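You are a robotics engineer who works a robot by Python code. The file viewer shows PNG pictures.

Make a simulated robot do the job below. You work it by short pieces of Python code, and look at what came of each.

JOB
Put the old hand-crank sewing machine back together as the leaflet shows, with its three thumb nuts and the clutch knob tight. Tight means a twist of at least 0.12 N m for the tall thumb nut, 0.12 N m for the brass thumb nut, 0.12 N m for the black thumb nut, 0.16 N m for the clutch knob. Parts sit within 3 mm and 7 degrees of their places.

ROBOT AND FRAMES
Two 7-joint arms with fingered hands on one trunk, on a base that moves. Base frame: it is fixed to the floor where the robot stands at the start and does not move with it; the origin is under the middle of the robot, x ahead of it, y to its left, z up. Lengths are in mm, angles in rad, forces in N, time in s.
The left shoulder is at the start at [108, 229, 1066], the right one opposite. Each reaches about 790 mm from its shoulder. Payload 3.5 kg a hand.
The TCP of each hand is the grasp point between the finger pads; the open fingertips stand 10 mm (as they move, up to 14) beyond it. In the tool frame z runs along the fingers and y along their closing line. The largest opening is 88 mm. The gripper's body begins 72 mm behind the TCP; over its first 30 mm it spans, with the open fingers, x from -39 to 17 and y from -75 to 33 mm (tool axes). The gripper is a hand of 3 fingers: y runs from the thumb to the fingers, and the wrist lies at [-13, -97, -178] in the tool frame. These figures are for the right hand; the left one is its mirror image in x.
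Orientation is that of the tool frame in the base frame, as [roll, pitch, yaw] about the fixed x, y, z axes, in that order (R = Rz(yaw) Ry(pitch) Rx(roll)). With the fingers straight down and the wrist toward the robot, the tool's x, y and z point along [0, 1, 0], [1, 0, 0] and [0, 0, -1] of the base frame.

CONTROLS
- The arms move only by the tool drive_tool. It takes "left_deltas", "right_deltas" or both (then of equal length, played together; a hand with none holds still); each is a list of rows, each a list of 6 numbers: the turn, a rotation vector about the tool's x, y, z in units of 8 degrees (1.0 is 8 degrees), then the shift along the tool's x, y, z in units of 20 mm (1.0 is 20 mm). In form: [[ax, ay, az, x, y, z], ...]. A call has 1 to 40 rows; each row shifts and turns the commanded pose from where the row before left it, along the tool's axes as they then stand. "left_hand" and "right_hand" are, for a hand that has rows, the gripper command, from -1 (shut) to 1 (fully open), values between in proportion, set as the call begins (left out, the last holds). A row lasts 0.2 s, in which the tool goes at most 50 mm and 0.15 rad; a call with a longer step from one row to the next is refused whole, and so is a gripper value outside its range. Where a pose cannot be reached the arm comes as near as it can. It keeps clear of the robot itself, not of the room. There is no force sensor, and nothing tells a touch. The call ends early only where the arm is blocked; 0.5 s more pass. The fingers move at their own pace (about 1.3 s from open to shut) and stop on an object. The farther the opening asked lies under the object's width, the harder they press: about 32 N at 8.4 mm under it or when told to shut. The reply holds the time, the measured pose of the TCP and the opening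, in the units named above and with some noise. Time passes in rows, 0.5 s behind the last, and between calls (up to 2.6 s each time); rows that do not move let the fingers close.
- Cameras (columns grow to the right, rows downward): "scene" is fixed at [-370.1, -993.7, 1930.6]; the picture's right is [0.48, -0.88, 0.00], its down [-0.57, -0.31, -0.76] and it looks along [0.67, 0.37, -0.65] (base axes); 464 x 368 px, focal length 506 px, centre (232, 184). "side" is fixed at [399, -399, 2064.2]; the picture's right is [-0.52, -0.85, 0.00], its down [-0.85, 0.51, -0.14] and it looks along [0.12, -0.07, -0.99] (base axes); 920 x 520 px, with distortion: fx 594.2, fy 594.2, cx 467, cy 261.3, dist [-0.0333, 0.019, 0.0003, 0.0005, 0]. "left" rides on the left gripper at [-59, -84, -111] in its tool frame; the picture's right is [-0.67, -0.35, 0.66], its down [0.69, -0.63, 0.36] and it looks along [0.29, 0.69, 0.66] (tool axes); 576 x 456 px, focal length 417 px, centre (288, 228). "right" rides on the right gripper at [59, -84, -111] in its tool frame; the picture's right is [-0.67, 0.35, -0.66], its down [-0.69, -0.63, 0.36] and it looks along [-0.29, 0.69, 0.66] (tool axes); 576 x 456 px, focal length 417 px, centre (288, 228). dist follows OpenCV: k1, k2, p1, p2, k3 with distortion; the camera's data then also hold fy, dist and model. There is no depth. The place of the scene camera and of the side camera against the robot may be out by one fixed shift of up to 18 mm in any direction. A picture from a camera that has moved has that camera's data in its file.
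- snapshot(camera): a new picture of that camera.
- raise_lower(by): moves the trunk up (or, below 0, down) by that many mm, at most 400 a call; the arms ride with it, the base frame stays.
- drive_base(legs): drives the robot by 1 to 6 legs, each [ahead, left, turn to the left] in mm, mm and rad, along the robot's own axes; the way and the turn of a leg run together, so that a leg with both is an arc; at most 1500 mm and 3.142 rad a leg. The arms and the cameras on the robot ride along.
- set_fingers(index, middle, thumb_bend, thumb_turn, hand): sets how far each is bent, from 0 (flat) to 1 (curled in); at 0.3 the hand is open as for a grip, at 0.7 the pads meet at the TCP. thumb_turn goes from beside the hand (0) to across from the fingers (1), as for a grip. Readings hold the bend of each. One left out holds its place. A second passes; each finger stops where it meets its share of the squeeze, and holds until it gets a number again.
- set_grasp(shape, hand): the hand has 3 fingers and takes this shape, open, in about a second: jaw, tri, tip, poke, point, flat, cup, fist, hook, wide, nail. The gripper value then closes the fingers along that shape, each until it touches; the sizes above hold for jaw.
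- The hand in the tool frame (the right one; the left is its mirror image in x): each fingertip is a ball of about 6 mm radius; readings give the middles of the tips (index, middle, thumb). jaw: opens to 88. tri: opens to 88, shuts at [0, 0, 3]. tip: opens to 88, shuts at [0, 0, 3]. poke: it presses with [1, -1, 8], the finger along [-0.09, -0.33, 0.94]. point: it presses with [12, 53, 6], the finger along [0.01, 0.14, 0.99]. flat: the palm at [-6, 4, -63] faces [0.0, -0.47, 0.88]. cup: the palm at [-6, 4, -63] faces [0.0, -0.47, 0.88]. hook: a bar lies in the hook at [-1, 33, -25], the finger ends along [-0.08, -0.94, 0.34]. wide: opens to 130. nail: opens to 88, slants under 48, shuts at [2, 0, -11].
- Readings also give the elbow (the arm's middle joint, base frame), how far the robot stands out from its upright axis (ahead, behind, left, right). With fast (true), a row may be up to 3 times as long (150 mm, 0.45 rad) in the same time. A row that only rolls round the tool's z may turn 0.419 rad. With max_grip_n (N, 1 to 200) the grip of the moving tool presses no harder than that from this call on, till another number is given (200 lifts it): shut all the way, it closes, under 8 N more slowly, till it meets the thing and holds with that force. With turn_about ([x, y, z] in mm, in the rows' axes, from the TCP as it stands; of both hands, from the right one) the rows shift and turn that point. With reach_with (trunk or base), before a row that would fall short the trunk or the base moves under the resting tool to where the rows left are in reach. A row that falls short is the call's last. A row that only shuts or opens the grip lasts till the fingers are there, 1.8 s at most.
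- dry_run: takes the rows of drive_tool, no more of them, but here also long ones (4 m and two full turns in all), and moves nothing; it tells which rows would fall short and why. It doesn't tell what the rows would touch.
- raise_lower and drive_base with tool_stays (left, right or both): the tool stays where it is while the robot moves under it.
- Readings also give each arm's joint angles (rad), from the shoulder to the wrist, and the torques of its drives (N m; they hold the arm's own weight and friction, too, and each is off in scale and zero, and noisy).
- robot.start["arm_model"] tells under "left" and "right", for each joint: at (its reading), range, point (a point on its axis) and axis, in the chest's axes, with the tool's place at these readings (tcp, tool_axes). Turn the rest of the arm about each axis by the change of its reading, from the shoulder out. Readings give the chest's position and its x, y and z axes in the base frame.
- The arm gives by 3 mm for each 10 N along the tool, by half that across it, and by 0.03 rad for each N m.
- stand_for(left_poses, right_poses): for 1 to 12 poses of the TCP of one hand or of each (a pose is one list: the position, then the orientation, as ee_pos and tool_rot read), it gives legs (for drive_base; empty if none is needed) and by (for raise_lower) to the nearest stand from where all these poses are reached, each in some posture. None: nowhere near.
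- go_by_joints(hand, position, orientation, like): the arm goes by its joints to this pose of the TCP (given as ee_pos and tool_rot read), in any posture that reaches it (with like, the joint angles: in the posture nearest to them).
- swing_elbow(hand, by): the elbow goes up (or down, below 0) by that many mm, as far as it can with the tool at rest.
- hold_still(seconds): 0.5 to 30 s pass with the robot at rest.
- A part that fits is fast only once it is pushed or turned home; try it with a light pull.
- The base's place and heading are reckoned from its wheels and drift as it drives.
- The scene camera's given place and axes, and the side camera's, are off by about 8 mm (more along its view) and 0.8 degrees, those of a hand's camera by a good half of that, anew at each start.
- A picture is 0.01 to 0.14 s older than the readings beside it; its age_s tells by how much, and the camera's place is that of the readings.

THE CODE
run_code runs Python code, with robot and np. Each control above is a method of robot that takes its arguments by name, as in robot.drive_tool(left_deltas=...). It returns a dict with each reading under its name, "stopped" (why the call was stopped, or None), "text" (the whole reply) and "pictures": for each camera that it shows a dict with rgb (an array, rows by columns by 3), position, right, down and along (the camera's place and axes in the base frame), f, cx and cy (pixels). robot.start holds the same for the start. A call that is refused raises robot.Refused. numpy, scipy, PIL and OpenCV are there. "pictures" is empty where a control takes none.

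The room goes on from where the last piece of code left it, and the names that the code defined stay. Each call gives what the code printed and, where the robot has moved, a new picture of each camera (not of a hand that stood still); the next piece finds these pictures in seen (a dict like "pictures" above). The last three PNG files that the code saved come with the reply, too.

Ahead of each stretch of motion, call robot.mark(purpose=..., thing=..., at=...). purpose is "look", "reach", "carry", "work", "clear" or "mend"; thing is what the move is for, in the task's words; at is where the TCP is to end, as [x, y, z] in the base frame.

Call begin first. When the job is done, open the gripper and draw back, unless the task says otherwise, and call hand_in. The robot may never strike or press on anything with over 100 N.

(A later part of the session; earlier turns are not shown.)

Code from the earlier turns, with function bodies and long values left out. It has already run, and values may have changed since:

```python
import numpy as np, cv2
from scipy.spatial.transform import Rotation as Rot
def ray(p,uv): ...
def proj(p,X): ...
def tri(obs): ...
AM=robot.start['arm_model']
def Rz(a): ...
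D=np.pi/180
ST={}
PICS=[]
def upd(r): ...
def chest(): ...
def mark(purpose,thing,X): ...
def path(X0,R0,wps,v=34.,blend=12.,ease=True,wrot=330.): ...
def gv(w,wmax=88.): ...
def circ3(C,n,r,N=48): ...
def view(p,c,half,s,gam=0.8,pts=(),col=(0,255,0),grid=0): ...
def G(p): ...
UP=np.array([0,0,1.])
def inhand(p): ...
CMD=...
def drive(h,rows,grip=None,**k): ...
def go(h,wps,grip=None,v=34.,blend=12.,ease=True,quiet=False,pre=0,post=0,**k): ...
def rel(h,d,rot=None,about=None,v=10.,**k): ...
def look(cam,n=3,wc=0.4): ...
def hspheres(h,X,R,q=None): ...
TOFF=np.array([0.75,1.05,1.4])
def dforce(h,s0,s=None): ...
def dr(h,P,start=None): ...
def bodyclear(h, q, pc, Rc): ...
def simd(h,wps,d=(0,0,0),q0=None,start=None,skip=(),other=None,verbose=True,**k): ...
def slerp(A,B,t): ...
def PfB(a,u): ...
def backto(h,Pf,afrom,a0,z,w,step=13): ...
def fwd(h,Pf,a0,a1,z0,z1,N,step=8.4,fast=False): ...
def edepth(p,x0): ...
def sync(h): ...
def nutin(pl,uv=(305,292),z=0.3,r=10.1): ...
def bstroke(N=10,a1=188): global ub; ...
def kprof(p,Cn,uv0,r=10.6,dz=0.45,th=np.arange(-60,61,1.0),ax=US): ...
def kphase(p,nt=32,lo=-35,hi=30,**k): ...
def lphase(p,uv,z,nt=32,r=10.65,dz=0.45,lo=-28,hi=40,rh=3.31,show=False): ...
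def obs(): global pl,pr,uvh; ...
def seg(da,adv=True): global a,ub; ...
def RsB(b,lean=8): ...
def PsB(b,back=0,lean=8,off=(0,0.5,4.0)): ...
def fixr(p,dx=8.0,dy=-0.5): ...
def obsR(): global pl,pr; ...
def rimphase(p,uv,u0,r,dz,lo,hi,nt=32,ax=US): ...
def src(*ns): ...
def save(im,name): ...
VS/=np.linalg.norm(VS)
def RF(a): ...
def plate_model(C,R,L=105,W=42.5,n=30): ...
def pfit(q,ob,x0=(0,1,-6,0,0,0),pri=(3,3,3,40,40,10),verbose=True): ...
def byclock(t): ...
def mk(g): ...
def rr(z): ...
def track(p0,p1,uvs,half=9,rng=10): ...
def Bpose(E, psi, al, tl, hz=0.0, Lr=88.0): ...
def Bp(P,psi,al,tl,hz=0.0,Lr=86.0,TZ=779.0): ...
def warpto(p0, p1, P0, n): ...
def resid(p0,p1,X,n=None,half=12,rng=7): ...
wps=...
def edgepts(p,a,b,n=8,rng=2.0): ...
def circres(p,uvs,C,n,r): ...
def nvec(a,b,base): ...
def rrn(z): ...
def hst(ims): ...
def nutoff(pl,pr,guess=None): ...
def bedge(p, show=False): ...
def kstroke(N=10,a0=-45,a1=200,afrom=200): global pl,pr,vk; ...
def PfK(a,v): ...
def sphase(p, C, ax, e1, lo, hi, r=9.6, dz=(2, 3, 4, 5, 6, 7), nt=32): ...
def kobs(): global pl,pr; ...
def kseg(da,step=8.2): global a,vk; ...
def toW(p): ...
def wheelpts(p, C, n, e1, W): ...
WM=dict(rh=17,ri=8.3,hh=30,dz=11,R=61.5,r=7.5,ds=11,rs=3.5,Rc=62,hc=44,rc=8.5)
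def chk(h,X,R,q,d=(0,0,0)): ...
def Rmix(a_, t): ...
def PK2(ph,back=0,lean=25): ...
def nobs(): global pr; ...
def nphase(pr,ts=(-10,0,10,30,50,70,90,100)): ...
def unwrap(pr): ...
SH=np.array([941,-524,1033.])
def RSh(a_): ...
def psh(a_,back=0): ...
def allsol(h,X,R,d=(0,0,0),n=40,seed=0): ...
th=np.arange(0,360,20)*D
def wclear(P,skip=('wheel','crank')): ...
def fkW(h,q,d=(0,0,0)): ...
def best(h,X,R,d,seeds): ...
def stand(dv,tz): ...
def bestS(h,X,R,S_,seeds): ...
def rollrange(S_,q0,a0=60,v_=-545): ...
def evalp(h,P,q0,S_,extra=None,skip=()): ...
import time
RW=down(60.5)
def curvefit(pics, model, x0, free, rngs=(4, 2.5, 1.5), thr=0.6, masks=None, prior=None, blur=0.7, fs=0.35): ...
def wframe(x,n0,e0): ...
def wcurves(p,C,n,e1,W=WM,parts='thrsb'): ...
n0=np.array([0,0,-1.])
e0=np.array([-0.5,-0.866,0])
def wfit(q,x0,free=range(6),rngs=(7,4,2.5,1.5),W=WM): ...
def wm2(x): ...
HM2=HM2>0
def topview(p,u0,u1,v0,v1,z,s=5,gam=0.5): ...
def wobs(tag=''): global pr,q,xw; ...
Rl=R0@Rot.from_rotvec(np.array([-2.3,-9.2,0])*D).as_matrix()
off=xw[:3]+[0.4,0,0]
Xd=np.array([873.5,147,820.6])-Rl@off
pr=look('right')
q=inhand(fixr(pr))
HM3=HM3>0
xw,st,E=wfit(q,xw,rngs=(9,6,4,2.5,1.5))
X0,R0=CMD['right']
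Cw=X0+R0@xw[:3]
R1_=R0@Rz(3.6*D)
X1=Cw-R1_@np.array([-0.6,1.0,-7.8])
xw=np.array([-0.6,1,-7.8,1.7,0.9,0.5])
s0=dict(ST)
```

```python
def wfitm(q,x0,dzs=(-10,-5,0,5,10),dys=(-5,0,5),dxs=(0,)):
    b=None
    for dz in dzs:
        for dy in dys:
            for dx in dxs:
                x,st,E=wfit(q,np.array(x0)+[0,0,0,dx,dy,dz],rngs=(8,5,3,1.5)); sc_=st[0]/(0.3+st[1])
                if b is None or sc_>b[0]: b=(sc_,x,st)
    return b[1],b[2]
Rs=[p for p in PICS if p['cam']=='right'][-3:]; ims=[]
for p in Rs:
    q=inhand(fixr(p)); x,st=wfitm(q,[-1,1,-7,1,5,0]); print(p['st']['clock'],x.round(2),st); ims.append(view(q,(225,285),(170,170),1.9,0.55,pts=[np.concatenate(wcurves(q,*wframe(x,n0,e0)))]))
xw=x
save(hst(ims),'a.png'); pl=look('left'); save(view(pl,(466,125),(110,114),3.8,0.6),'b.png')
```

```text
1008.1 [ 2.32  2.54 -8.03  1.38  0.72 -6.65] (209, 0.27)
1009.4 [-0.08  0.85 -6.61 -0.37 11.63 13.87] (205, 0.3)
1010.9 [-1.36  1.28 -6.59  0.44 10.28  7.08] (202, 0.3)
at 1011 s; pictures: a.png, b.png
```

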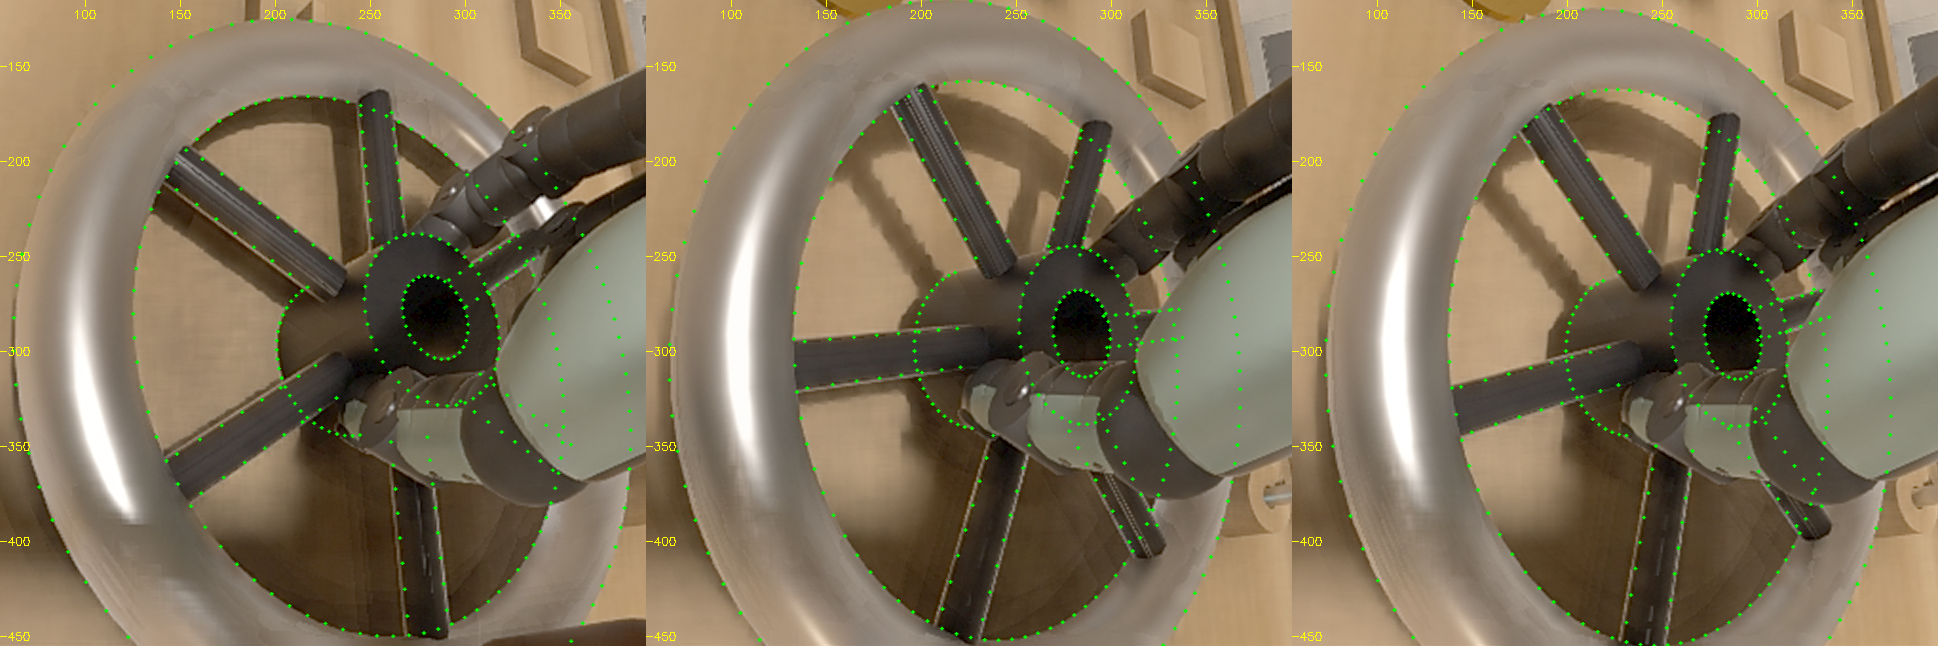

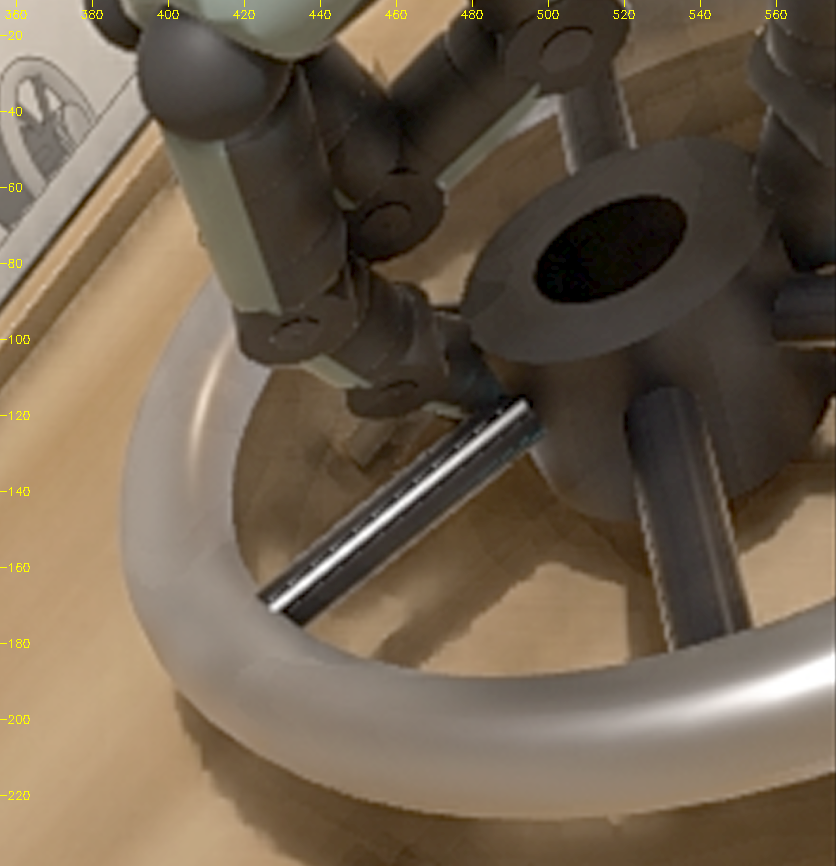

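```python
def wobs(tag='',multi=True):
    global pr,q,xw
    pr=look('right'); q=inhand(fixr(pr)); xw,st=wfitm(q,xw,dzs=(-8,0,8),dys=(-5,0,5)); tp=np.array(ST['right_fingertips'])+np.array(TOFF)*[-1,1,1]
    C,n,e1=wframe(xw,n0,e0); print(tag,ST['clock'],xw.round(2),st,'depths',(-(tp-C)@n).round(1)[[0,2]],'w',ST['right_width'],ST['right_fingertips'][0],ST['right_fingertips'][2],ST['right_bend'])
for i in range(2):
    upd(robot.hold_still(seconds=0.8)); wobs('held')
```

```text
held 1011.7 [-2.08  1.35 -6.65  1.51  8.81 14.41] (167, 0.16) depths [10.5 10.8] w 22.5 [0.0, 21.3, 2.5] [0.0, -16.3, 2.6] [0.56, 1.0, 0.61, 1.0]
held 1012.5 [-2.12  1.33 -6.57  0.68  8.83  3.3 ] (198, 0.29) depths [10.4 10.8] w 22.5 [0.0, 21.3, 2.5] [0.0, -16.3, 2.6] [0.56, 1.0, 0.61, 1.0]
at 1013 s; pictures: scene, side
```

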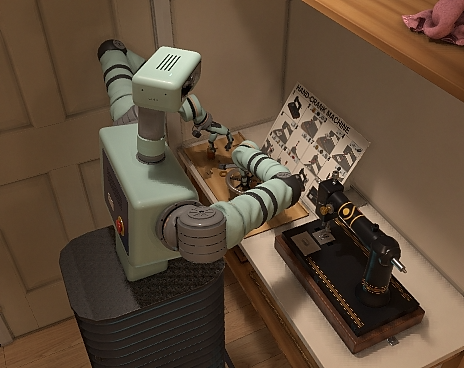

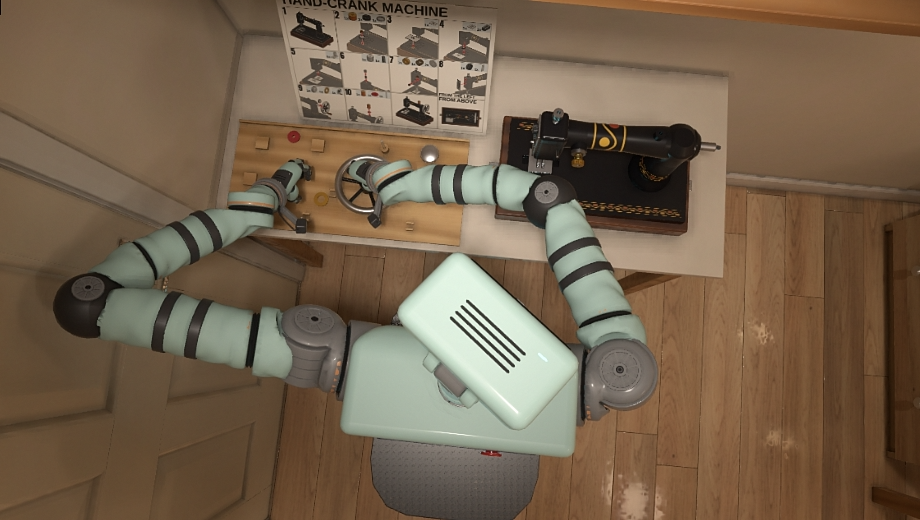

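```python
X0,R0=CMD['right']
go('right',[(X0+[-3,-2,35],R0),(X0+[-20,-25,85],R0)],v=18)
wobs('up')
r=upd(robot.drive_base(legs=[[0,-110,0]],tool_stays='left')); print(r['text'][:400])
print(sync('left'),sync('right')); print(CMD['left'][0],CMD['right'][0],chest()[0],ST['robot x, y, heading'])
wobs('driven')
```

```text
right t 1014.6 cmd [853.  120.8 912.3] rd [ 0.1 -0.9  0.5] G [ 0.9 -0.5  1.2] rot [-0.2  0.3  0.1] w 22.5 tq [14.96, 4.53, 8.85, 0.33, -0.49, 0.45, 0.11]
     elb [ 813. -252. 1150.] q [ 1.72  0.15 -1.47  1.51  1.33 -1.07  1.2 ]
up 1014.6 [-2.71  1.39 -6.09  1.18 11.55  2.71] (198, 0.25) depths [ 9.9 10.1] w 22.5 [0.0, 21.3, 2.5] [-1.2, -17.8, 2.4] [0.56, 1.0, 0.61, 1.0]
clock: 1017.2
left_ee_pos: [835.3, -275.5, 889.7]
left_tool_rot: [-3.14, 0.002, 0.8]
left_width: 33.3
left_shape: tri
left_bend: [0.56, 0.55, 0.55, 1.0]
left_fingertips: [[-6.9, 22.4, 2.9], [8.1, 22.0, 2.5], [-0.2, -22.8, 1.6]]
left_joint angles: [0.686, 2.049, -1.237, 2.066, 1.473, -0.199, 0.429]
left_joint torques: [4.21, 12.46, 4.81, -0.95, -0.09, 0.25, 0.05]
left_elbow: [614.2, -57.2, 1263.3]

(array([-0.4, -0.6,  0.2]), array([-0. , -0. , -0.3])) (array([  -2.2, -109.4,    1. ]), array([-0.1,  0.3,  0.2]))
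[837.58 267.43 890.25] [850.79  11.36 913.29] [ 465.42 -202.81 1153.  ] [244.5, -430.8, -0.646]
driven 1017.2 [-1.47  1.   -5.99  0.74 12.57  7.44] (207, 0.3) depths [9.8 9.1] w 23.1 [0.0, 21.3, 2.5] [1.7, -16.7, 1.4] [0.56, 1.0, 0.6, 1.0]
at 1017 s; pictures: scene, right, side
```

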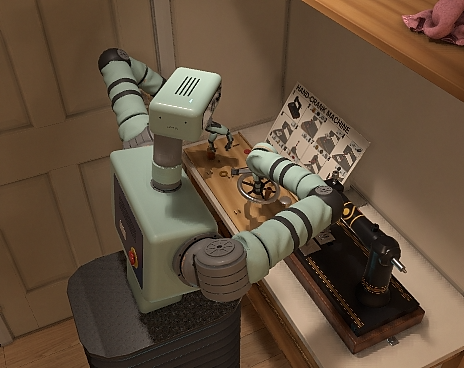

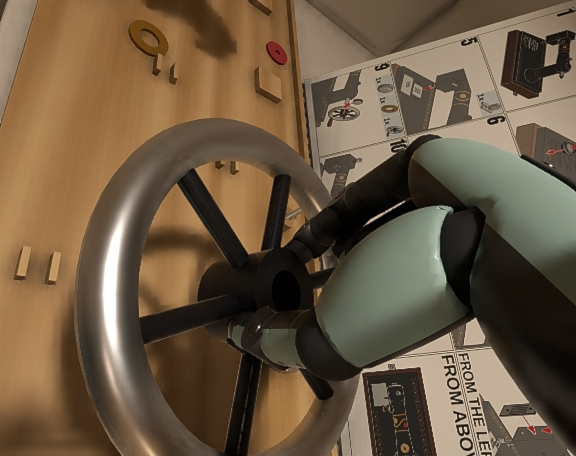

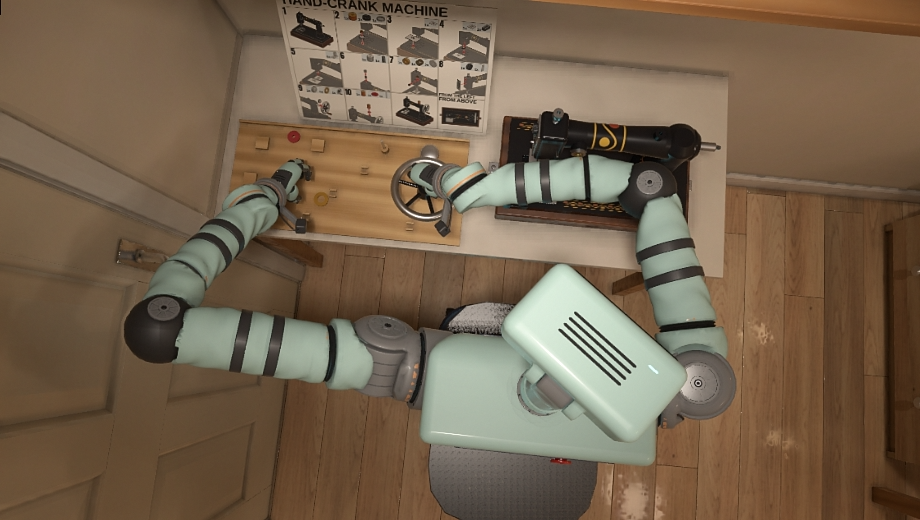

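```python
BIAS=np.array([1.4,0.75,0])
def Qin(x): return Rot.from_rotvec(-BIAS*D).as_matrix()@Rot.from_rotvec(np.array(x[3:6])*D).as_matrix()
def wpose(x,Ctop,crank=0):
    # tool pose that puts the hub's outer face at Ctop, axis along the shaft, crank down
    Q=Qin(x); n=Q@n0; e=Q@e0; A=np.c_[n,e,np.cross(n,e)]; eW=Rot.from_rotvec(VS*crank*D).as_matrix()@(-UP); B=np.c_[-VS,eW,np.cross(-VS,eW)]
    R=B@A.T; return np.array(Ctop,float)-R@np.array(x[:3]),R
C_,n_,e_=wframe(xw,n0,e0); e2_=np.cross(n_,e_)
WS=np.r_[[np.r_[C_-n_*11.7+62*(np.cos(t)*e_+np.sin(t)*e2_),9] for t in th],[np.r_[C_-n_*15,19]],[np.r_[C_+e_*62+n_*z_,9] for z_ in(10,25,38)]]
endp=wpose(xw,SH+VS*(-65)); print(endp[0],endp[1].round(2))
start=CMD['right']; qs=np.array(ST['right_joint angles']); S_=chest()
rg=np.random.default_rng(2); res=[]; t0=time.time()
while time.time()-t0<40:
    t1=rg.uniform(0.6,1); t2=rg.uniform(0.9,1)
    w1=(np.array([rg.uniform(770,820),rg.uniform(-160,-50),rg.uniform(940,1040)]),Rot.from_rotvec(rg.normal(0,7,3)*D).as_matrix()@slerp(start[1],endp[1],t1))
    w2=(np.array([rg.uniform(790,860),rg.uniform(-570,-480),rg.uniform(980,1050)]),Rot.from_rotvec(rg.normal(0,6,3)*D).as_matrix()@slerp(start[1],endp[1],t2))
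    P=path(*start,[w1,w2,endp],v=38,blend=60)
    c=wclear(P,skip=('wheel','crank','board','rail','knob','pin','stand'))[0][0][0]
    if c<22: continue
    o=evalp('right',P,qs,S_)
    if o is None: continue
    Q,m,dq=o; res.append((m,dq,c,len(P),np.abs(np.diff(Q,axis=0)).sum(),w1,w2,Q))
res.sort(key=lambda r:-(min(r[0],0.3)*3-r[1]*2-r[4]*0.05))
print(len(res))
for r in res[:5]: print(np.round(r[:5],2),r[5][0].round(),r[5][1][:,2].round(2),r[5][1][:,1].round(2),r[6][0].round(),r[6][1][:,2].round(2),r[6][1][:,1].round(2),r[7][-1].round(2))
print(res[0][7][::2].round(2))
wps=[res[0][5],res[0][6],endp]
P,Q=simd('right',wps,v=38,blend=60,skip=('wheel','crank'),other=hspheres('left',*CMD['left'])); print(wclear(P)); print(dr('right',P)['text'][:300])
print([round(bodyclear('right',q_,*S_)) if np.isscalar(bodyclear('right',q_,*S_)) else bodyclear('right',q_,*S_) for q_ in Q[::3]])
```

```text
[ 939.83 -582.85 1032.02] [[-0.9   0.39  0.19]
 [ 0.21  0.02  0.98]
 [ 0.38  0.92 -0.1 ]]
0
Traceback (most recent call last):
  File "code545", line 25, in <module>
    print(res[0][7][::2].round(2))
          ~~~^^^
IndexError: list index out of range
at 1017 s; pictures: none, as the robot has not moved
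```

```python
print(wclear([endp]),wclear([start]))
rg=np.random.default_rng(2); res=[]; t0=time.time(); nc=0
while time.time()-t0<35:
    t1=rg.uniform(0.6,1); t2=rg.uniform(0.9,1)
    w1=(np.array([rg.uniform(770,820),rg.uniform(-160,-50),rg.uniform(940,1040)]),Rot.from_rotvec(rg.normal(0,7,3)*D).as_matrix()@slerp(start[1],endp[1],t1))
    w2=(np.array([rg.uniform(790,850),rg.uniform(-590,-500),rg.uniform(980,1050)]),Rot.from_rotvec(rg.normal(0,6,3)*D).as_matrix()@slerp(start[1],endp[1],t2))
    P=path(*start,[w1,w2,endp],v=38,blend=60)
    cl=wclear(P,skip=('wheel','crank','board','rail','knob','pin','stand'))[0]; c=min(c_[0]+(10 if c_[1]=='shaft' else 0) for c_ in cl)
    if c<22: continue
    nc+=1
    o=evalp('right',P,qs,S_)
    if o is None: continue
    Q,m,dq=o; res.append((m,dq,c,len(P),np.abs(np.diff(Q,axis=0)).sum(),w1,w2,Q))
res.sort(key=lambda r:-(min(r[0],0.3)*3-r[1]*2-r[4]*0.05))
print(nc,len(res))
for r in res[:5]: print(np.round(r[:5],2),r[5][0].round(),r[5][1][:,2].round(2),r[5][1][:,1].round(2),r[6][0].round(),r[6][1][:,2].round(2),r[6][1][:,1].round(2),r[7][-1].round(2))
if res:
    print(res[0][7][::2].round(2))
    wps=[res[0][5],res[0][6],endp]
    P,Q=simd('right',wps,v=38,blend=60,skip=('wheel','crank'),other=hspheres('left',*CMD['left'])); print(wclear(P)); print(dr('right',P)['text'][:300])
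    print([bodyclear('right',q_,*S_) for q_ in Q[::3]])
```

```text
([(21, 'shaft', 0), (55, 'pillar', 0), (73, 'arm', 0), (117, 'bed', 0), (132, 'base', 0)], 'min u', 879) ([(89, 'knob', 0), (96, 'board', 0), (98, 'base', 0), (98, 'pin', 0), (99, 'bed', 0)], 'min u', 790)
104 96
[ 0.3   0.17 23.   27.   11.43] [ 786. -131.  971.] [ 0.01  0.89 -0.45] [0.41 0.41 0.82] [ 795. -562. 1019.] [-0.03  1.   -0.08] [0.52 0.08 0.85] [ 0.51  1.16 -0.51  1.12 -0.22  1.7   1.09]
[ 0.39  0.19 28.   27.   11.38] [ 805. -139.  955.] [-0.12  0.84 -0.53] [0.48 0.52 0.71] [ 798. -581.  982.] [-0.02  1.   -0.09] [0.33 0.09 0.94] [ 0.69  1.3  -0.95  1.13  0.03  1.8   0.87]
[ 0.48  0.17 25.   32.   12.14] [789. -98. 947.] [-0.08  0.99 -0.15] [0.32 0.17 0.93] [ 792. -565. 1036.] [ 0.15  0.99 -0.01] [ 0.39 -0.05  0.92] [ 0.53  1.19 -0.57  1.12 -0.18  1.71  1.06]
[ 0.52  0.18 24.   31.   11.8 ] [ 783. -116.  950.] [-0.09  0.99 -0.09] [0.28 0.11 0.95] [ 808. -572. 1023.] [ 0.12  0.98 -0.14] [0.42 0.08 0.9 ] [ 0.54  1.2  -0.61  1.12 -0.16  1.71  1.04]
[ 0.36  0.17 26.   31.   12.19] [ 787. -112.  981.] [ 0.13  0.96 -0.25] [0.29 0.2  0.93] [ 793. -589.  994.] [ 0.12  0.99 -0.07] [0.45 0.   0.89] [ 0.46  1.07 -0.3   1.12 -0.4   1.67  1.21]
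[[ 1.69  0.18 -1.47  1.56  1.28 -1.04  1.22]
 [ 1.56  0.35 -1.43  1.8   1.   -0.94  1.32]
 [ 1.35  0.5  -1.36  1.99  0.69 -0.8   1.35]
 [ 1.11  0.62 -1.26  2.11  0.41 -0.58  1.31]
 [ 0.86  0.7  -1.14  2.16  0.17 -0.29  1.24]
 [ 0.64  0.78 -1.    2.19  0.04  0.02  1.17]
 [ 0.48  0.95 -0.86  2.21  0.01  0.31  1.13]
 [ 0.33  1.13 -0.71  2.18  0.01  0.62  1.08]
 [ 0.19  1.27 -0.58  2.08  0.01  0.96  1.03]
 [ 0.09  1.37 -0.49  1.93 -0.01  1.29  0.99]
 [ 0.04  1.42 -0.44  1.73 -0.08  1.61  0.98]
 [ 0.15  1.36 -0.44  1.51 -0.13  1.73  1.03]
 [ 0.38  1.24 -0.49  1.27 -0.18  1.69  1.08]
 [ 0.51  1.16 -0.51  1.12 -0.22  1.7   1.09]]
right rows 27 err 0.0 dq 0.17 m 0.3 min|q6| 0.02 q [ 0.51  1.16 -0.51  1.12 -0.22  1.7   1.09] elb [ 612. -703. 1040.] 
    clear [(39.7, 'shaft', 0, 25)] other 198
([(20, 'shaft', 23), (23, 'tstud', 14), (39, 'pillar', 19), (51, 'bed', 7), (53, 'arm', 19)], 'min u', 727)
every row is in reach
right fingertips at the last pose, as now bent (base frame): [[428.0, -1026.0, 1051.0], [388.0, -1062.0, 1032.0], [414.0, -1017.0, 1017.0]]
[np.float64(175.2329370922796), np.float64(162.2761466152171), np.float64(152.80213300990317), np.float64(129.7799669832024), np.float64(137.2428368128436), np.float64(189.01031160871108), np.float64(257.8017290877286), np.float64(300.59930349832143), np.float64(282.02113941007553)]
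at 1017 s; pictures: scene, side
```

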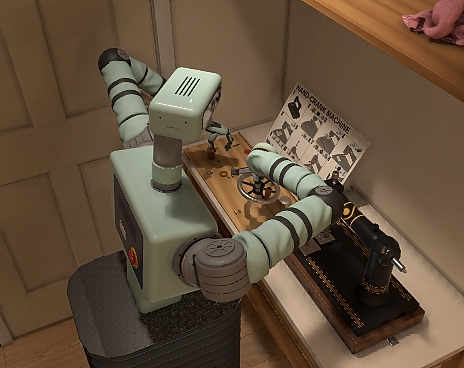

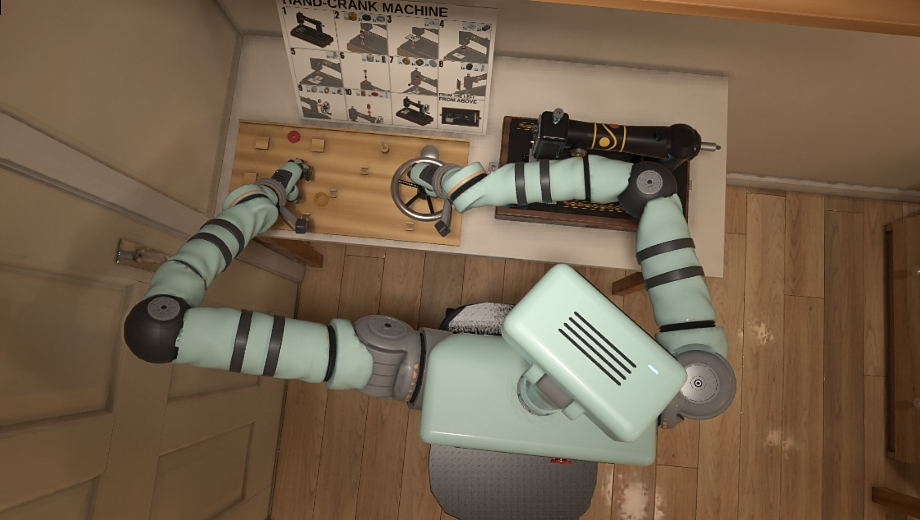

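```python
endp=wpose(xw,SH+VS*(-75))
wps=[(np.array([779,-130,968.]),res[0][5][1]),(np.array([797,-572,1015.]),res[0][6][1]),endp]
P,Q=simd('right',wps,v=36,blend=60,skip=('wheel','crank')); print(wclear(P)); t_=dr('right',P)['text']; print(t_[:100])
lo_,hi_=np.array(AM['right']['range']).T
assert 'every row is in reach' in t_ and np.minimum(Q-lo_,hi_-Q).min()>0.2 and wclear(P)[0][0][0]>22
go('right',wps,v=36,blend=60)
wobs('at shaft'); pd=look('side',n=6); ps=look('scene',n=6)
save(view(q,(288,228),(288,228),2.2,0.55,pts=[np.concatenate(wcurves(q,*wframe(xw,n0,e0)))]),'a.png')
save(hst([view(pd,(725,150),60,7,0.7),view(ps,(415,275),42,10,0.7)]),'b.png')
```

```text
right rows 29 err 0.0 dq 0.16 m 0.3 min|q6| 0.05 q [ 0.52  1.16 -0.5   1.07 -0.26  1.74  1.1 ] elb [ 614. -702. 1039.] 
    clear [] 
([(27, 'tstud', 15), (28, 'shaft', 25), (41, 'pillar', 20), (51, 'bed', 7), (54, 'arm', 20)], 'min u', 721)
every row is in reach
right fingertips at the last pose, as now bent (base frame): [[423.0, -1034.0,
right t 1024.2 cmd [ 939.7 -592.9 1032. ] rd [-0.9  1.6 -0.2] G [-0.6  0.8  0.3] rot [-0.2  0.1  0.1] w 23.0 tq [10.76, 13.36, 7.68, 2.07, 1.76, 1.49, 0.15]
     elb [ 609. -710. 1044.] q [ 0.51  1.19 -0.52  1.13 -0.21  1.71  1.09]
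at shaft 1024.2 [-2.37 -1.34 -5.85  1.6   5.87  7.75] (185, 0.3) depths [10.1 10.5] w 23.0 [-0.6, 17.9, 3.2] [1.0, -18.6, 2.7] [0.59, 1.0, 0.59, 1.0]
at 1024 s; pictures: scene, right, side, a.png, b.png
```

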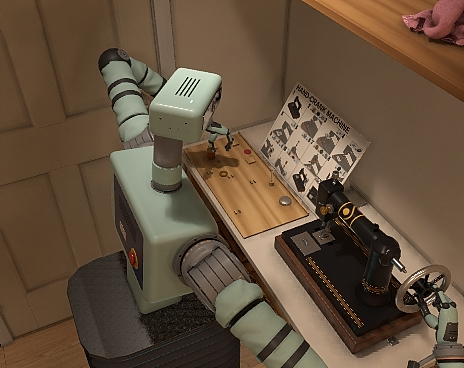

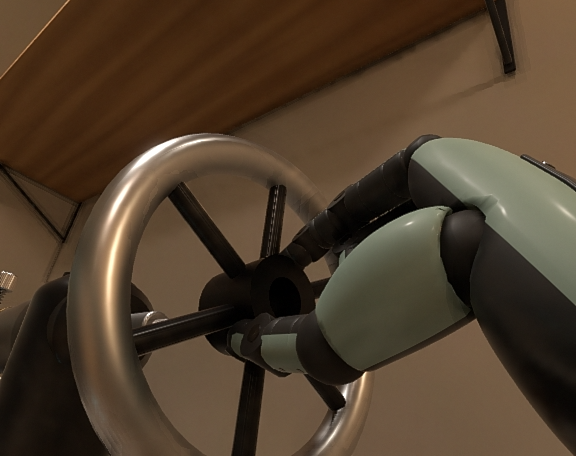

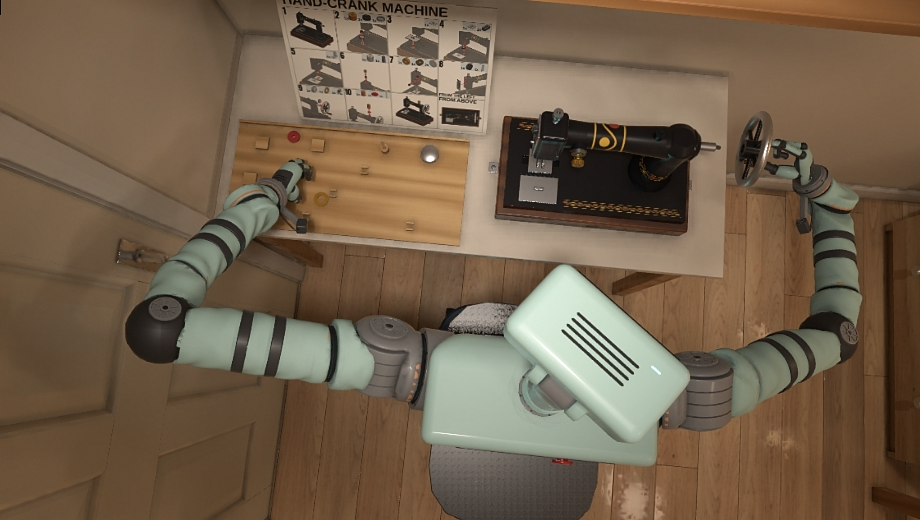

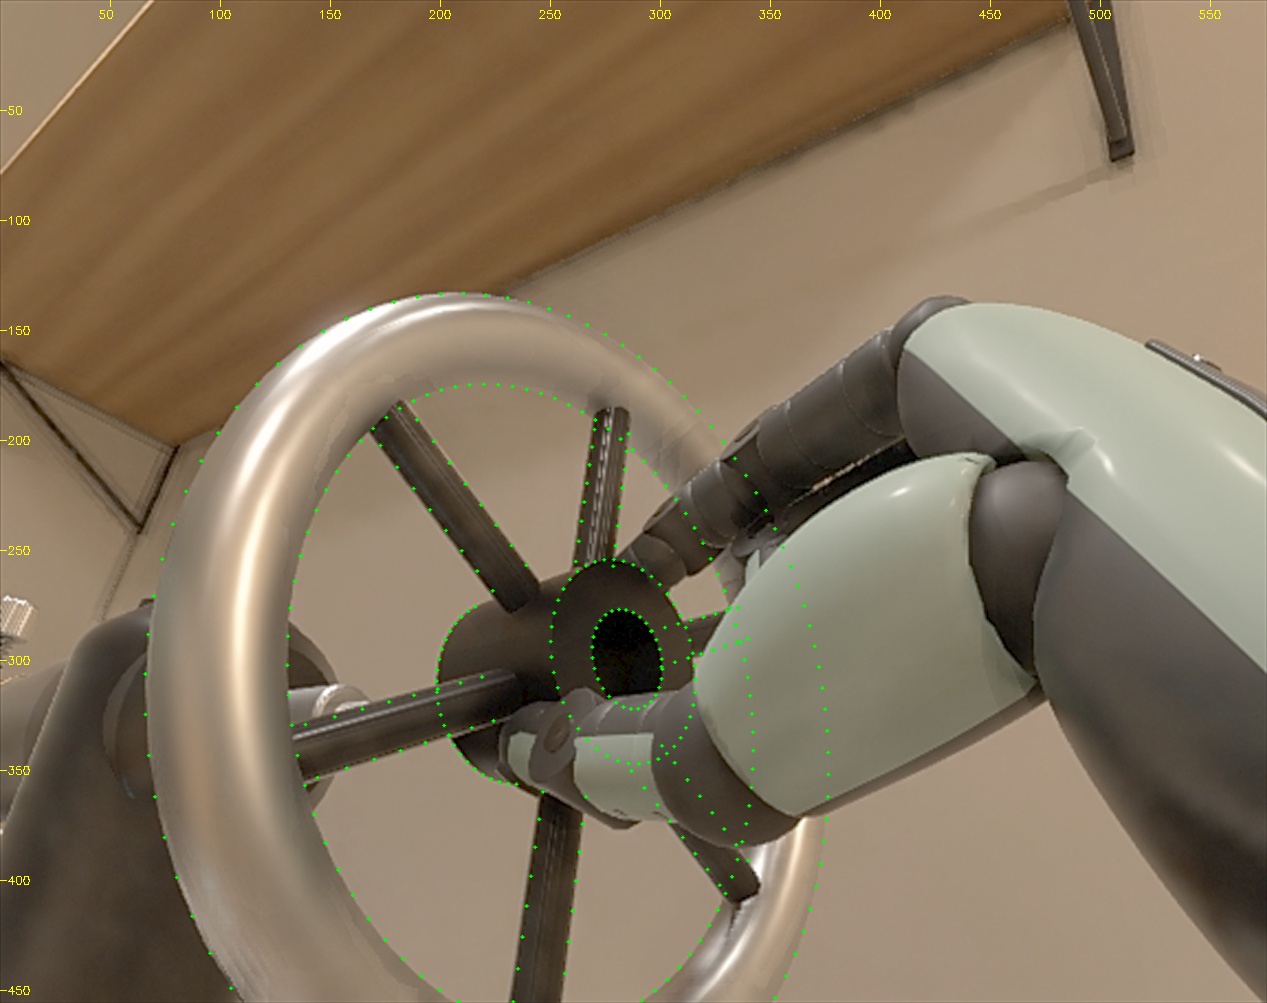

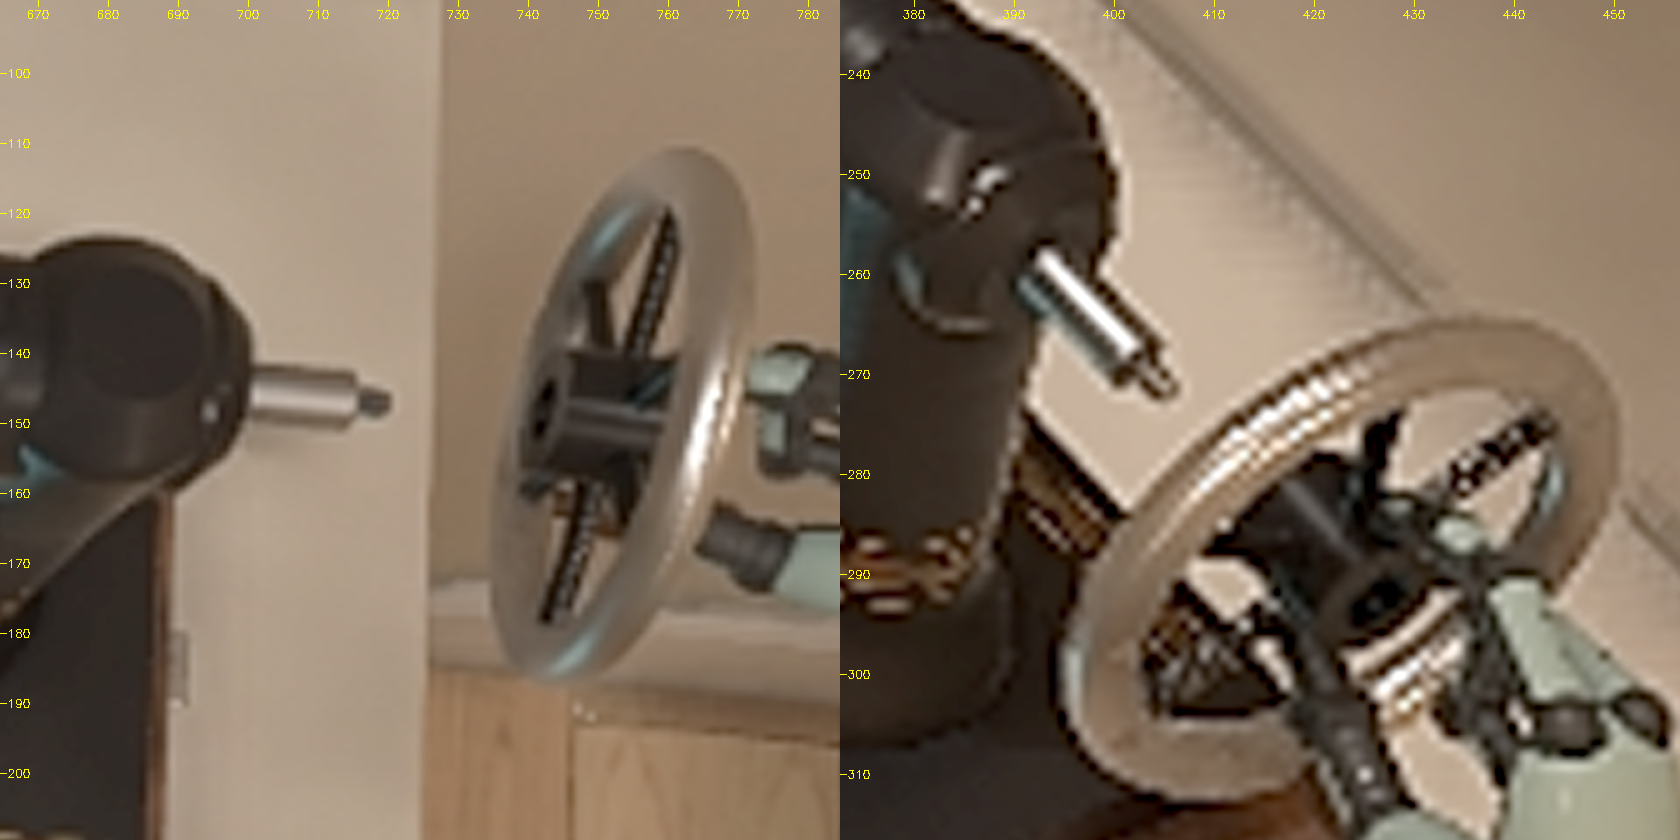

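```python
def wheelW(pr,x):
    Xg,Rg=G(pr)[:2]; C,n,e=wframe(x,n0,e0); Q=Qin(x); return Xg+Rg@C,Rg@Q@n0,Rg@Q@e0
Cw,nw,ew=wheelW(pr,xw); print(Cw,nw,ew)
def sil(p,A,d,r,s0,s1,N=10):
    c=A+np.linspace(s0,s1,N)[:,None]*d; w=np.cross(d,p['position']-c); w/=np.linalg.norm(w,axis=1)[:,None]; return [c+r*w,c-r*w]
def hubc(p,C,n,e):
    out=wcurves(p,C,n,e,WM,'r')[:1]+sil(p,C,-n,17,20,29,6)
    if (p['position']-C)@n<0: out+=[circ3(C-n*30,n,8.3,20)]
    d=p['position']-C; d-=n*(d@n); d/=np.linalg.norm(d); t_=np.linspace(-75,75,14)*D; sg=1 if (p['position']-C)@n>0 else -1
    out.append(C-n*30+17*sg*(np.cos(t_)[:,None]*d+np.sin(t_)[:,None]*np.cross(n,d)))
    return out
def regwheel(p,C,n,e,x0=(0,0),rot=True,rngs=(6,4,2.5,1.5,1)):
    a_,b_=p['right'],p['down']
    def fr(x): Q=Rot.from_rotvec(np.array([x[2],0,x[3]])*D).as_matrix(); return C+x[0]*a_+x[1]*b_,Q@n,Q@e
    x,st,E=curvefit([p],lambda x,k:hubc(p,*fr(x)),[x0[0],x0[1],0,0],range(2),rngs=rngs,blur=0.5,thr=0.4)
    if rot: x,st,E=curvefit([p],lambda x,k:hubc(p,*fr(x)),x,range(4),rngs=(1.5,1),blur=0.5,thr=0.4)
    p2=dict(p); p2['position']=p['position']-(x[0]*a_+x[1]*b_); return p2,x,st
for p,uv in ((pd,(742.3,147.7)),(ps,(426,293))):
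    P0=Cw-nw*30 if p is pd else Cw; o,d_=ray(p,uv); e_=(o+d_*((P0-o)@d_))-P0; x0=(e_@p['right'],e_@p['down'])
    p2,x,st=regwheel(p,Cw,nw,ew,x0,rngs=(2.5,1.5,1)); print(p['cam'],np.round(x0,1),x.round(2),st)
    if p is pd: pdR=p2
    else: psR=p2
def shaftc(p,E,r=7.9,rs=4,L=10,d=None):
    d=-VS if d is None else d
    return sil(p,E,d,r,-24,-3,10)+sil(p,E,d,rs,5,L-1.5,3)
print(tri([(pdR,(719.5,147)),(psR,(405,271.5))]))
save(hst([view(pdR,(735,150),50,9,0.7,pts=[np.concatenate(hubc(pdR,Cw,nw,ew)),np.concatenate(shaftc(pdR,SH))]),view(psR,(418,280),37.5,12,0.7,pts=[np.concatenate(hubc(psR,Cw,nw,ew)),np.concatenate(shaftc(psR,SH))])]),'a.png')
p=fixr(pr); save(view(p,(130,320),(90,60),7,0.5,pts=[np.concatenate(shaftc(p,SH)),circ3(SH,VS,7.9,24)]),'b.png')
```

```text
[ 939.81 -598.36 1030.52] [-0.11 -0.99  0.07] [-0.01 -0.07 -1.  ]
side [ -7.2 -13.7] [ -8.32 -12.02   0.16  -0.24] (107, 0.22)
scene [  4.2 -20.6] [  5.4  -21.48   0.39  -0.47] (101, 0.2)
(array([ 942.1 , -528.21, 1024.89]), array([1.78, 1.78]))
at 1024 s; pictures: a.png, b.png
```

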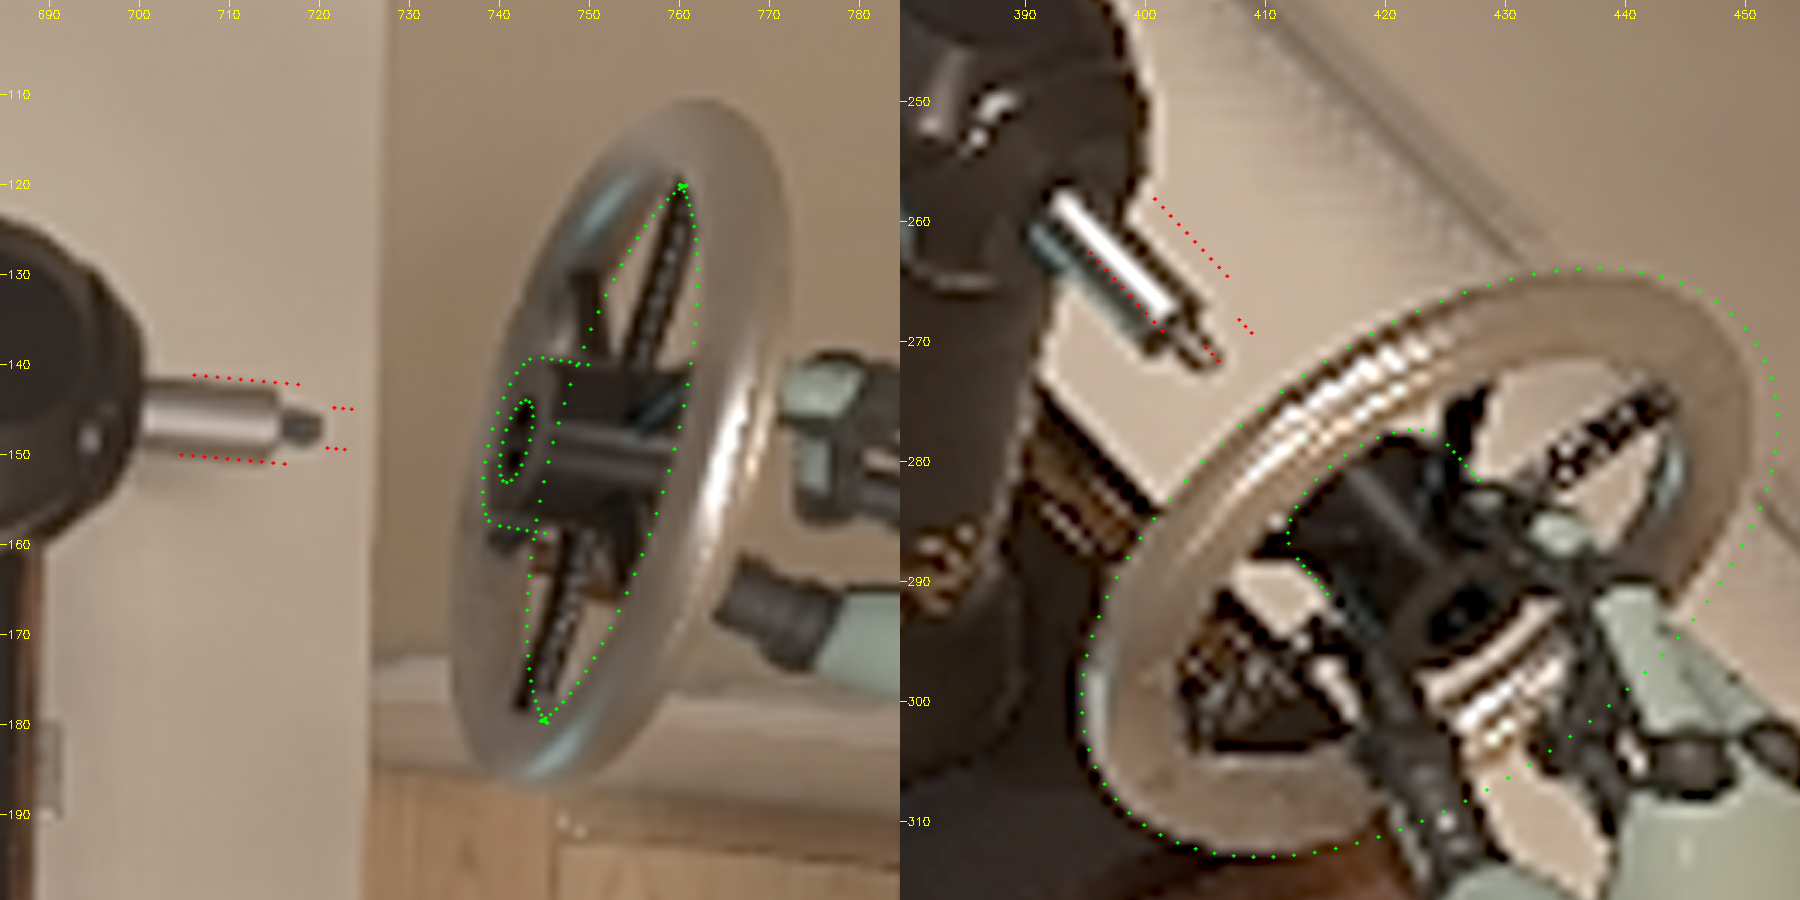

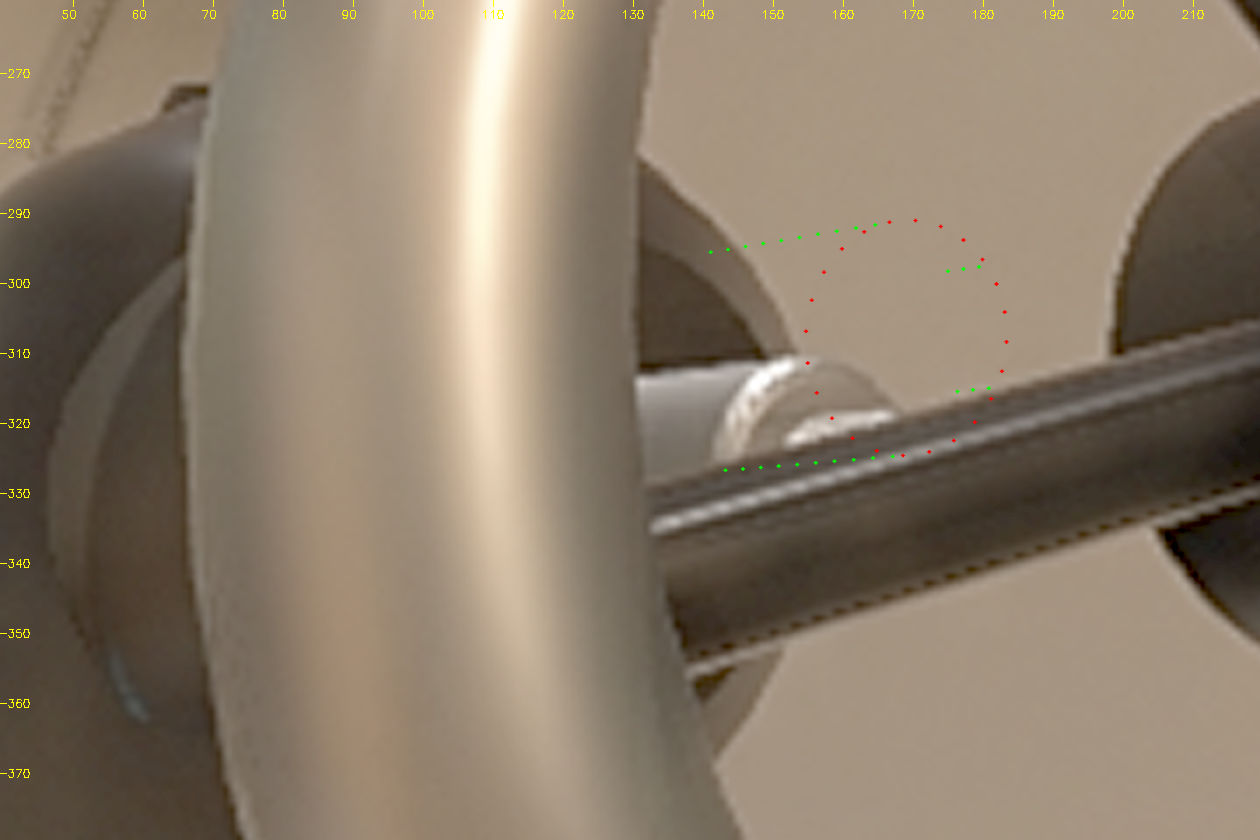

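```python
def arc(C,n,r,p,a0,a1,N=14):
    d=p['position']-C; d=d-n*(d@n); d/=np.linalg.norm(d); t_=np.linspace(a0,a1,N)*D
    return C+r*(np.cos(t_)[:,None]*d+np.sin(t_)[:,None]*np.cross(n,d))
pR=fixr(pr)
def smodel(x,k):
    E=np.array(x[:3]); r=x[3]; p=(pdR,psR,pR)[k]
    if k==0: return sil(p,E,-VS,r,-20,-3,12)
    if k==1: return sil(p,E,-VS,r,-24,-5,10)
    S=sil(p,E,-VS,r,-12,-2,8); top=min(S,key=lambda L:proj(p,L)[:,1].mean())
    A=[arc(E,-VS,r-x[4],p,*ab) for ab in((-150,-10),(10,150))]; A=min(A,key=lambda L:proj(p,L)[:,1].mean())
    B=[arc(E+VS*x[4],-VS,r,p,*ab,8) for ab in((-75,-10),(10,75))]; B=min(B,key=lambda L:proj(p,L)[:,1].mean())
    return [top,A,B]
x0=np.array([942,-518.5,1024.5,7.9,1.2])
xs,st,E=curvefit([pdR,psR,pR],smodel,x0,[0,1,2],rngs=(3,2,1.2),blur=0.5,thr=0.4); print(xs.round(2),st)
xs,st,E=curvefit([pdR,psR,pR],smodel,xs,[0,1,2,3,4],rngs=(1.5,1),blur=0.5,thr=0.4); print(xs.round(2),st)
for k,p in enumerate((pdR,psR,pR)):
    w=np.cross(-VS,p['position']-xs[:3]); w/=np.linalg.norm(w)
    def m1(x,_): return smodel(np.r_[xs[:3]+x[0]*w,x[1],xs[4]],k)[:(2 if k<2 else 1)]
    o=curvefit([p],m1,[0,xs[3]],[0,1] if k<2 else [0],rngs=(1.5,1),blur=0.5,thr=0.4); print(p['cam'],w.round(2),o[0].round(2),o[1])
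E_=xs[:3]
save(hst([view(pdR,(712,146),16,18,0.7,pts=[np.concatenate(smodel(xs,0)),np.concatenate(shaftc(pdR,E_)[2:]+[circ3(E_-VS*10,VS,4,12)])]),view(psR,(399,265),12,24,0.7,pts=[np.concatenate(smodel(xs,1)),np.concatenate(shaftc(psR,E_)[2:]+[circ3(E_-VS*10,VS,4,12)])]),view(pR,(150,320),24,12,0.6,pts=[np.concatenate(smodel(xs,2)),np.concatenate(shaftc(pR,E_)[2:]+[circ3(E_-VS*10,VS,4,12)])])]),'a.png')
```

```text
[ 943.39 -514.6  1025.09    7.9     1.2 ] (54, 0.21)
[ 943.38 -513.76 1025.17    7.74    0.71] (53, 0.18)
side [-0.93  0.01 -0.36] [-0.01  7.71] (24, 0.2)
scene [-0.8   0.01 -0.6 ] [-20.46 -16.04] (8, 0.04)
right [ 0.34 -0.   -0.94] [0.09 7.74] (8, 0.21)
at 1024 s; pictures: a.png
```

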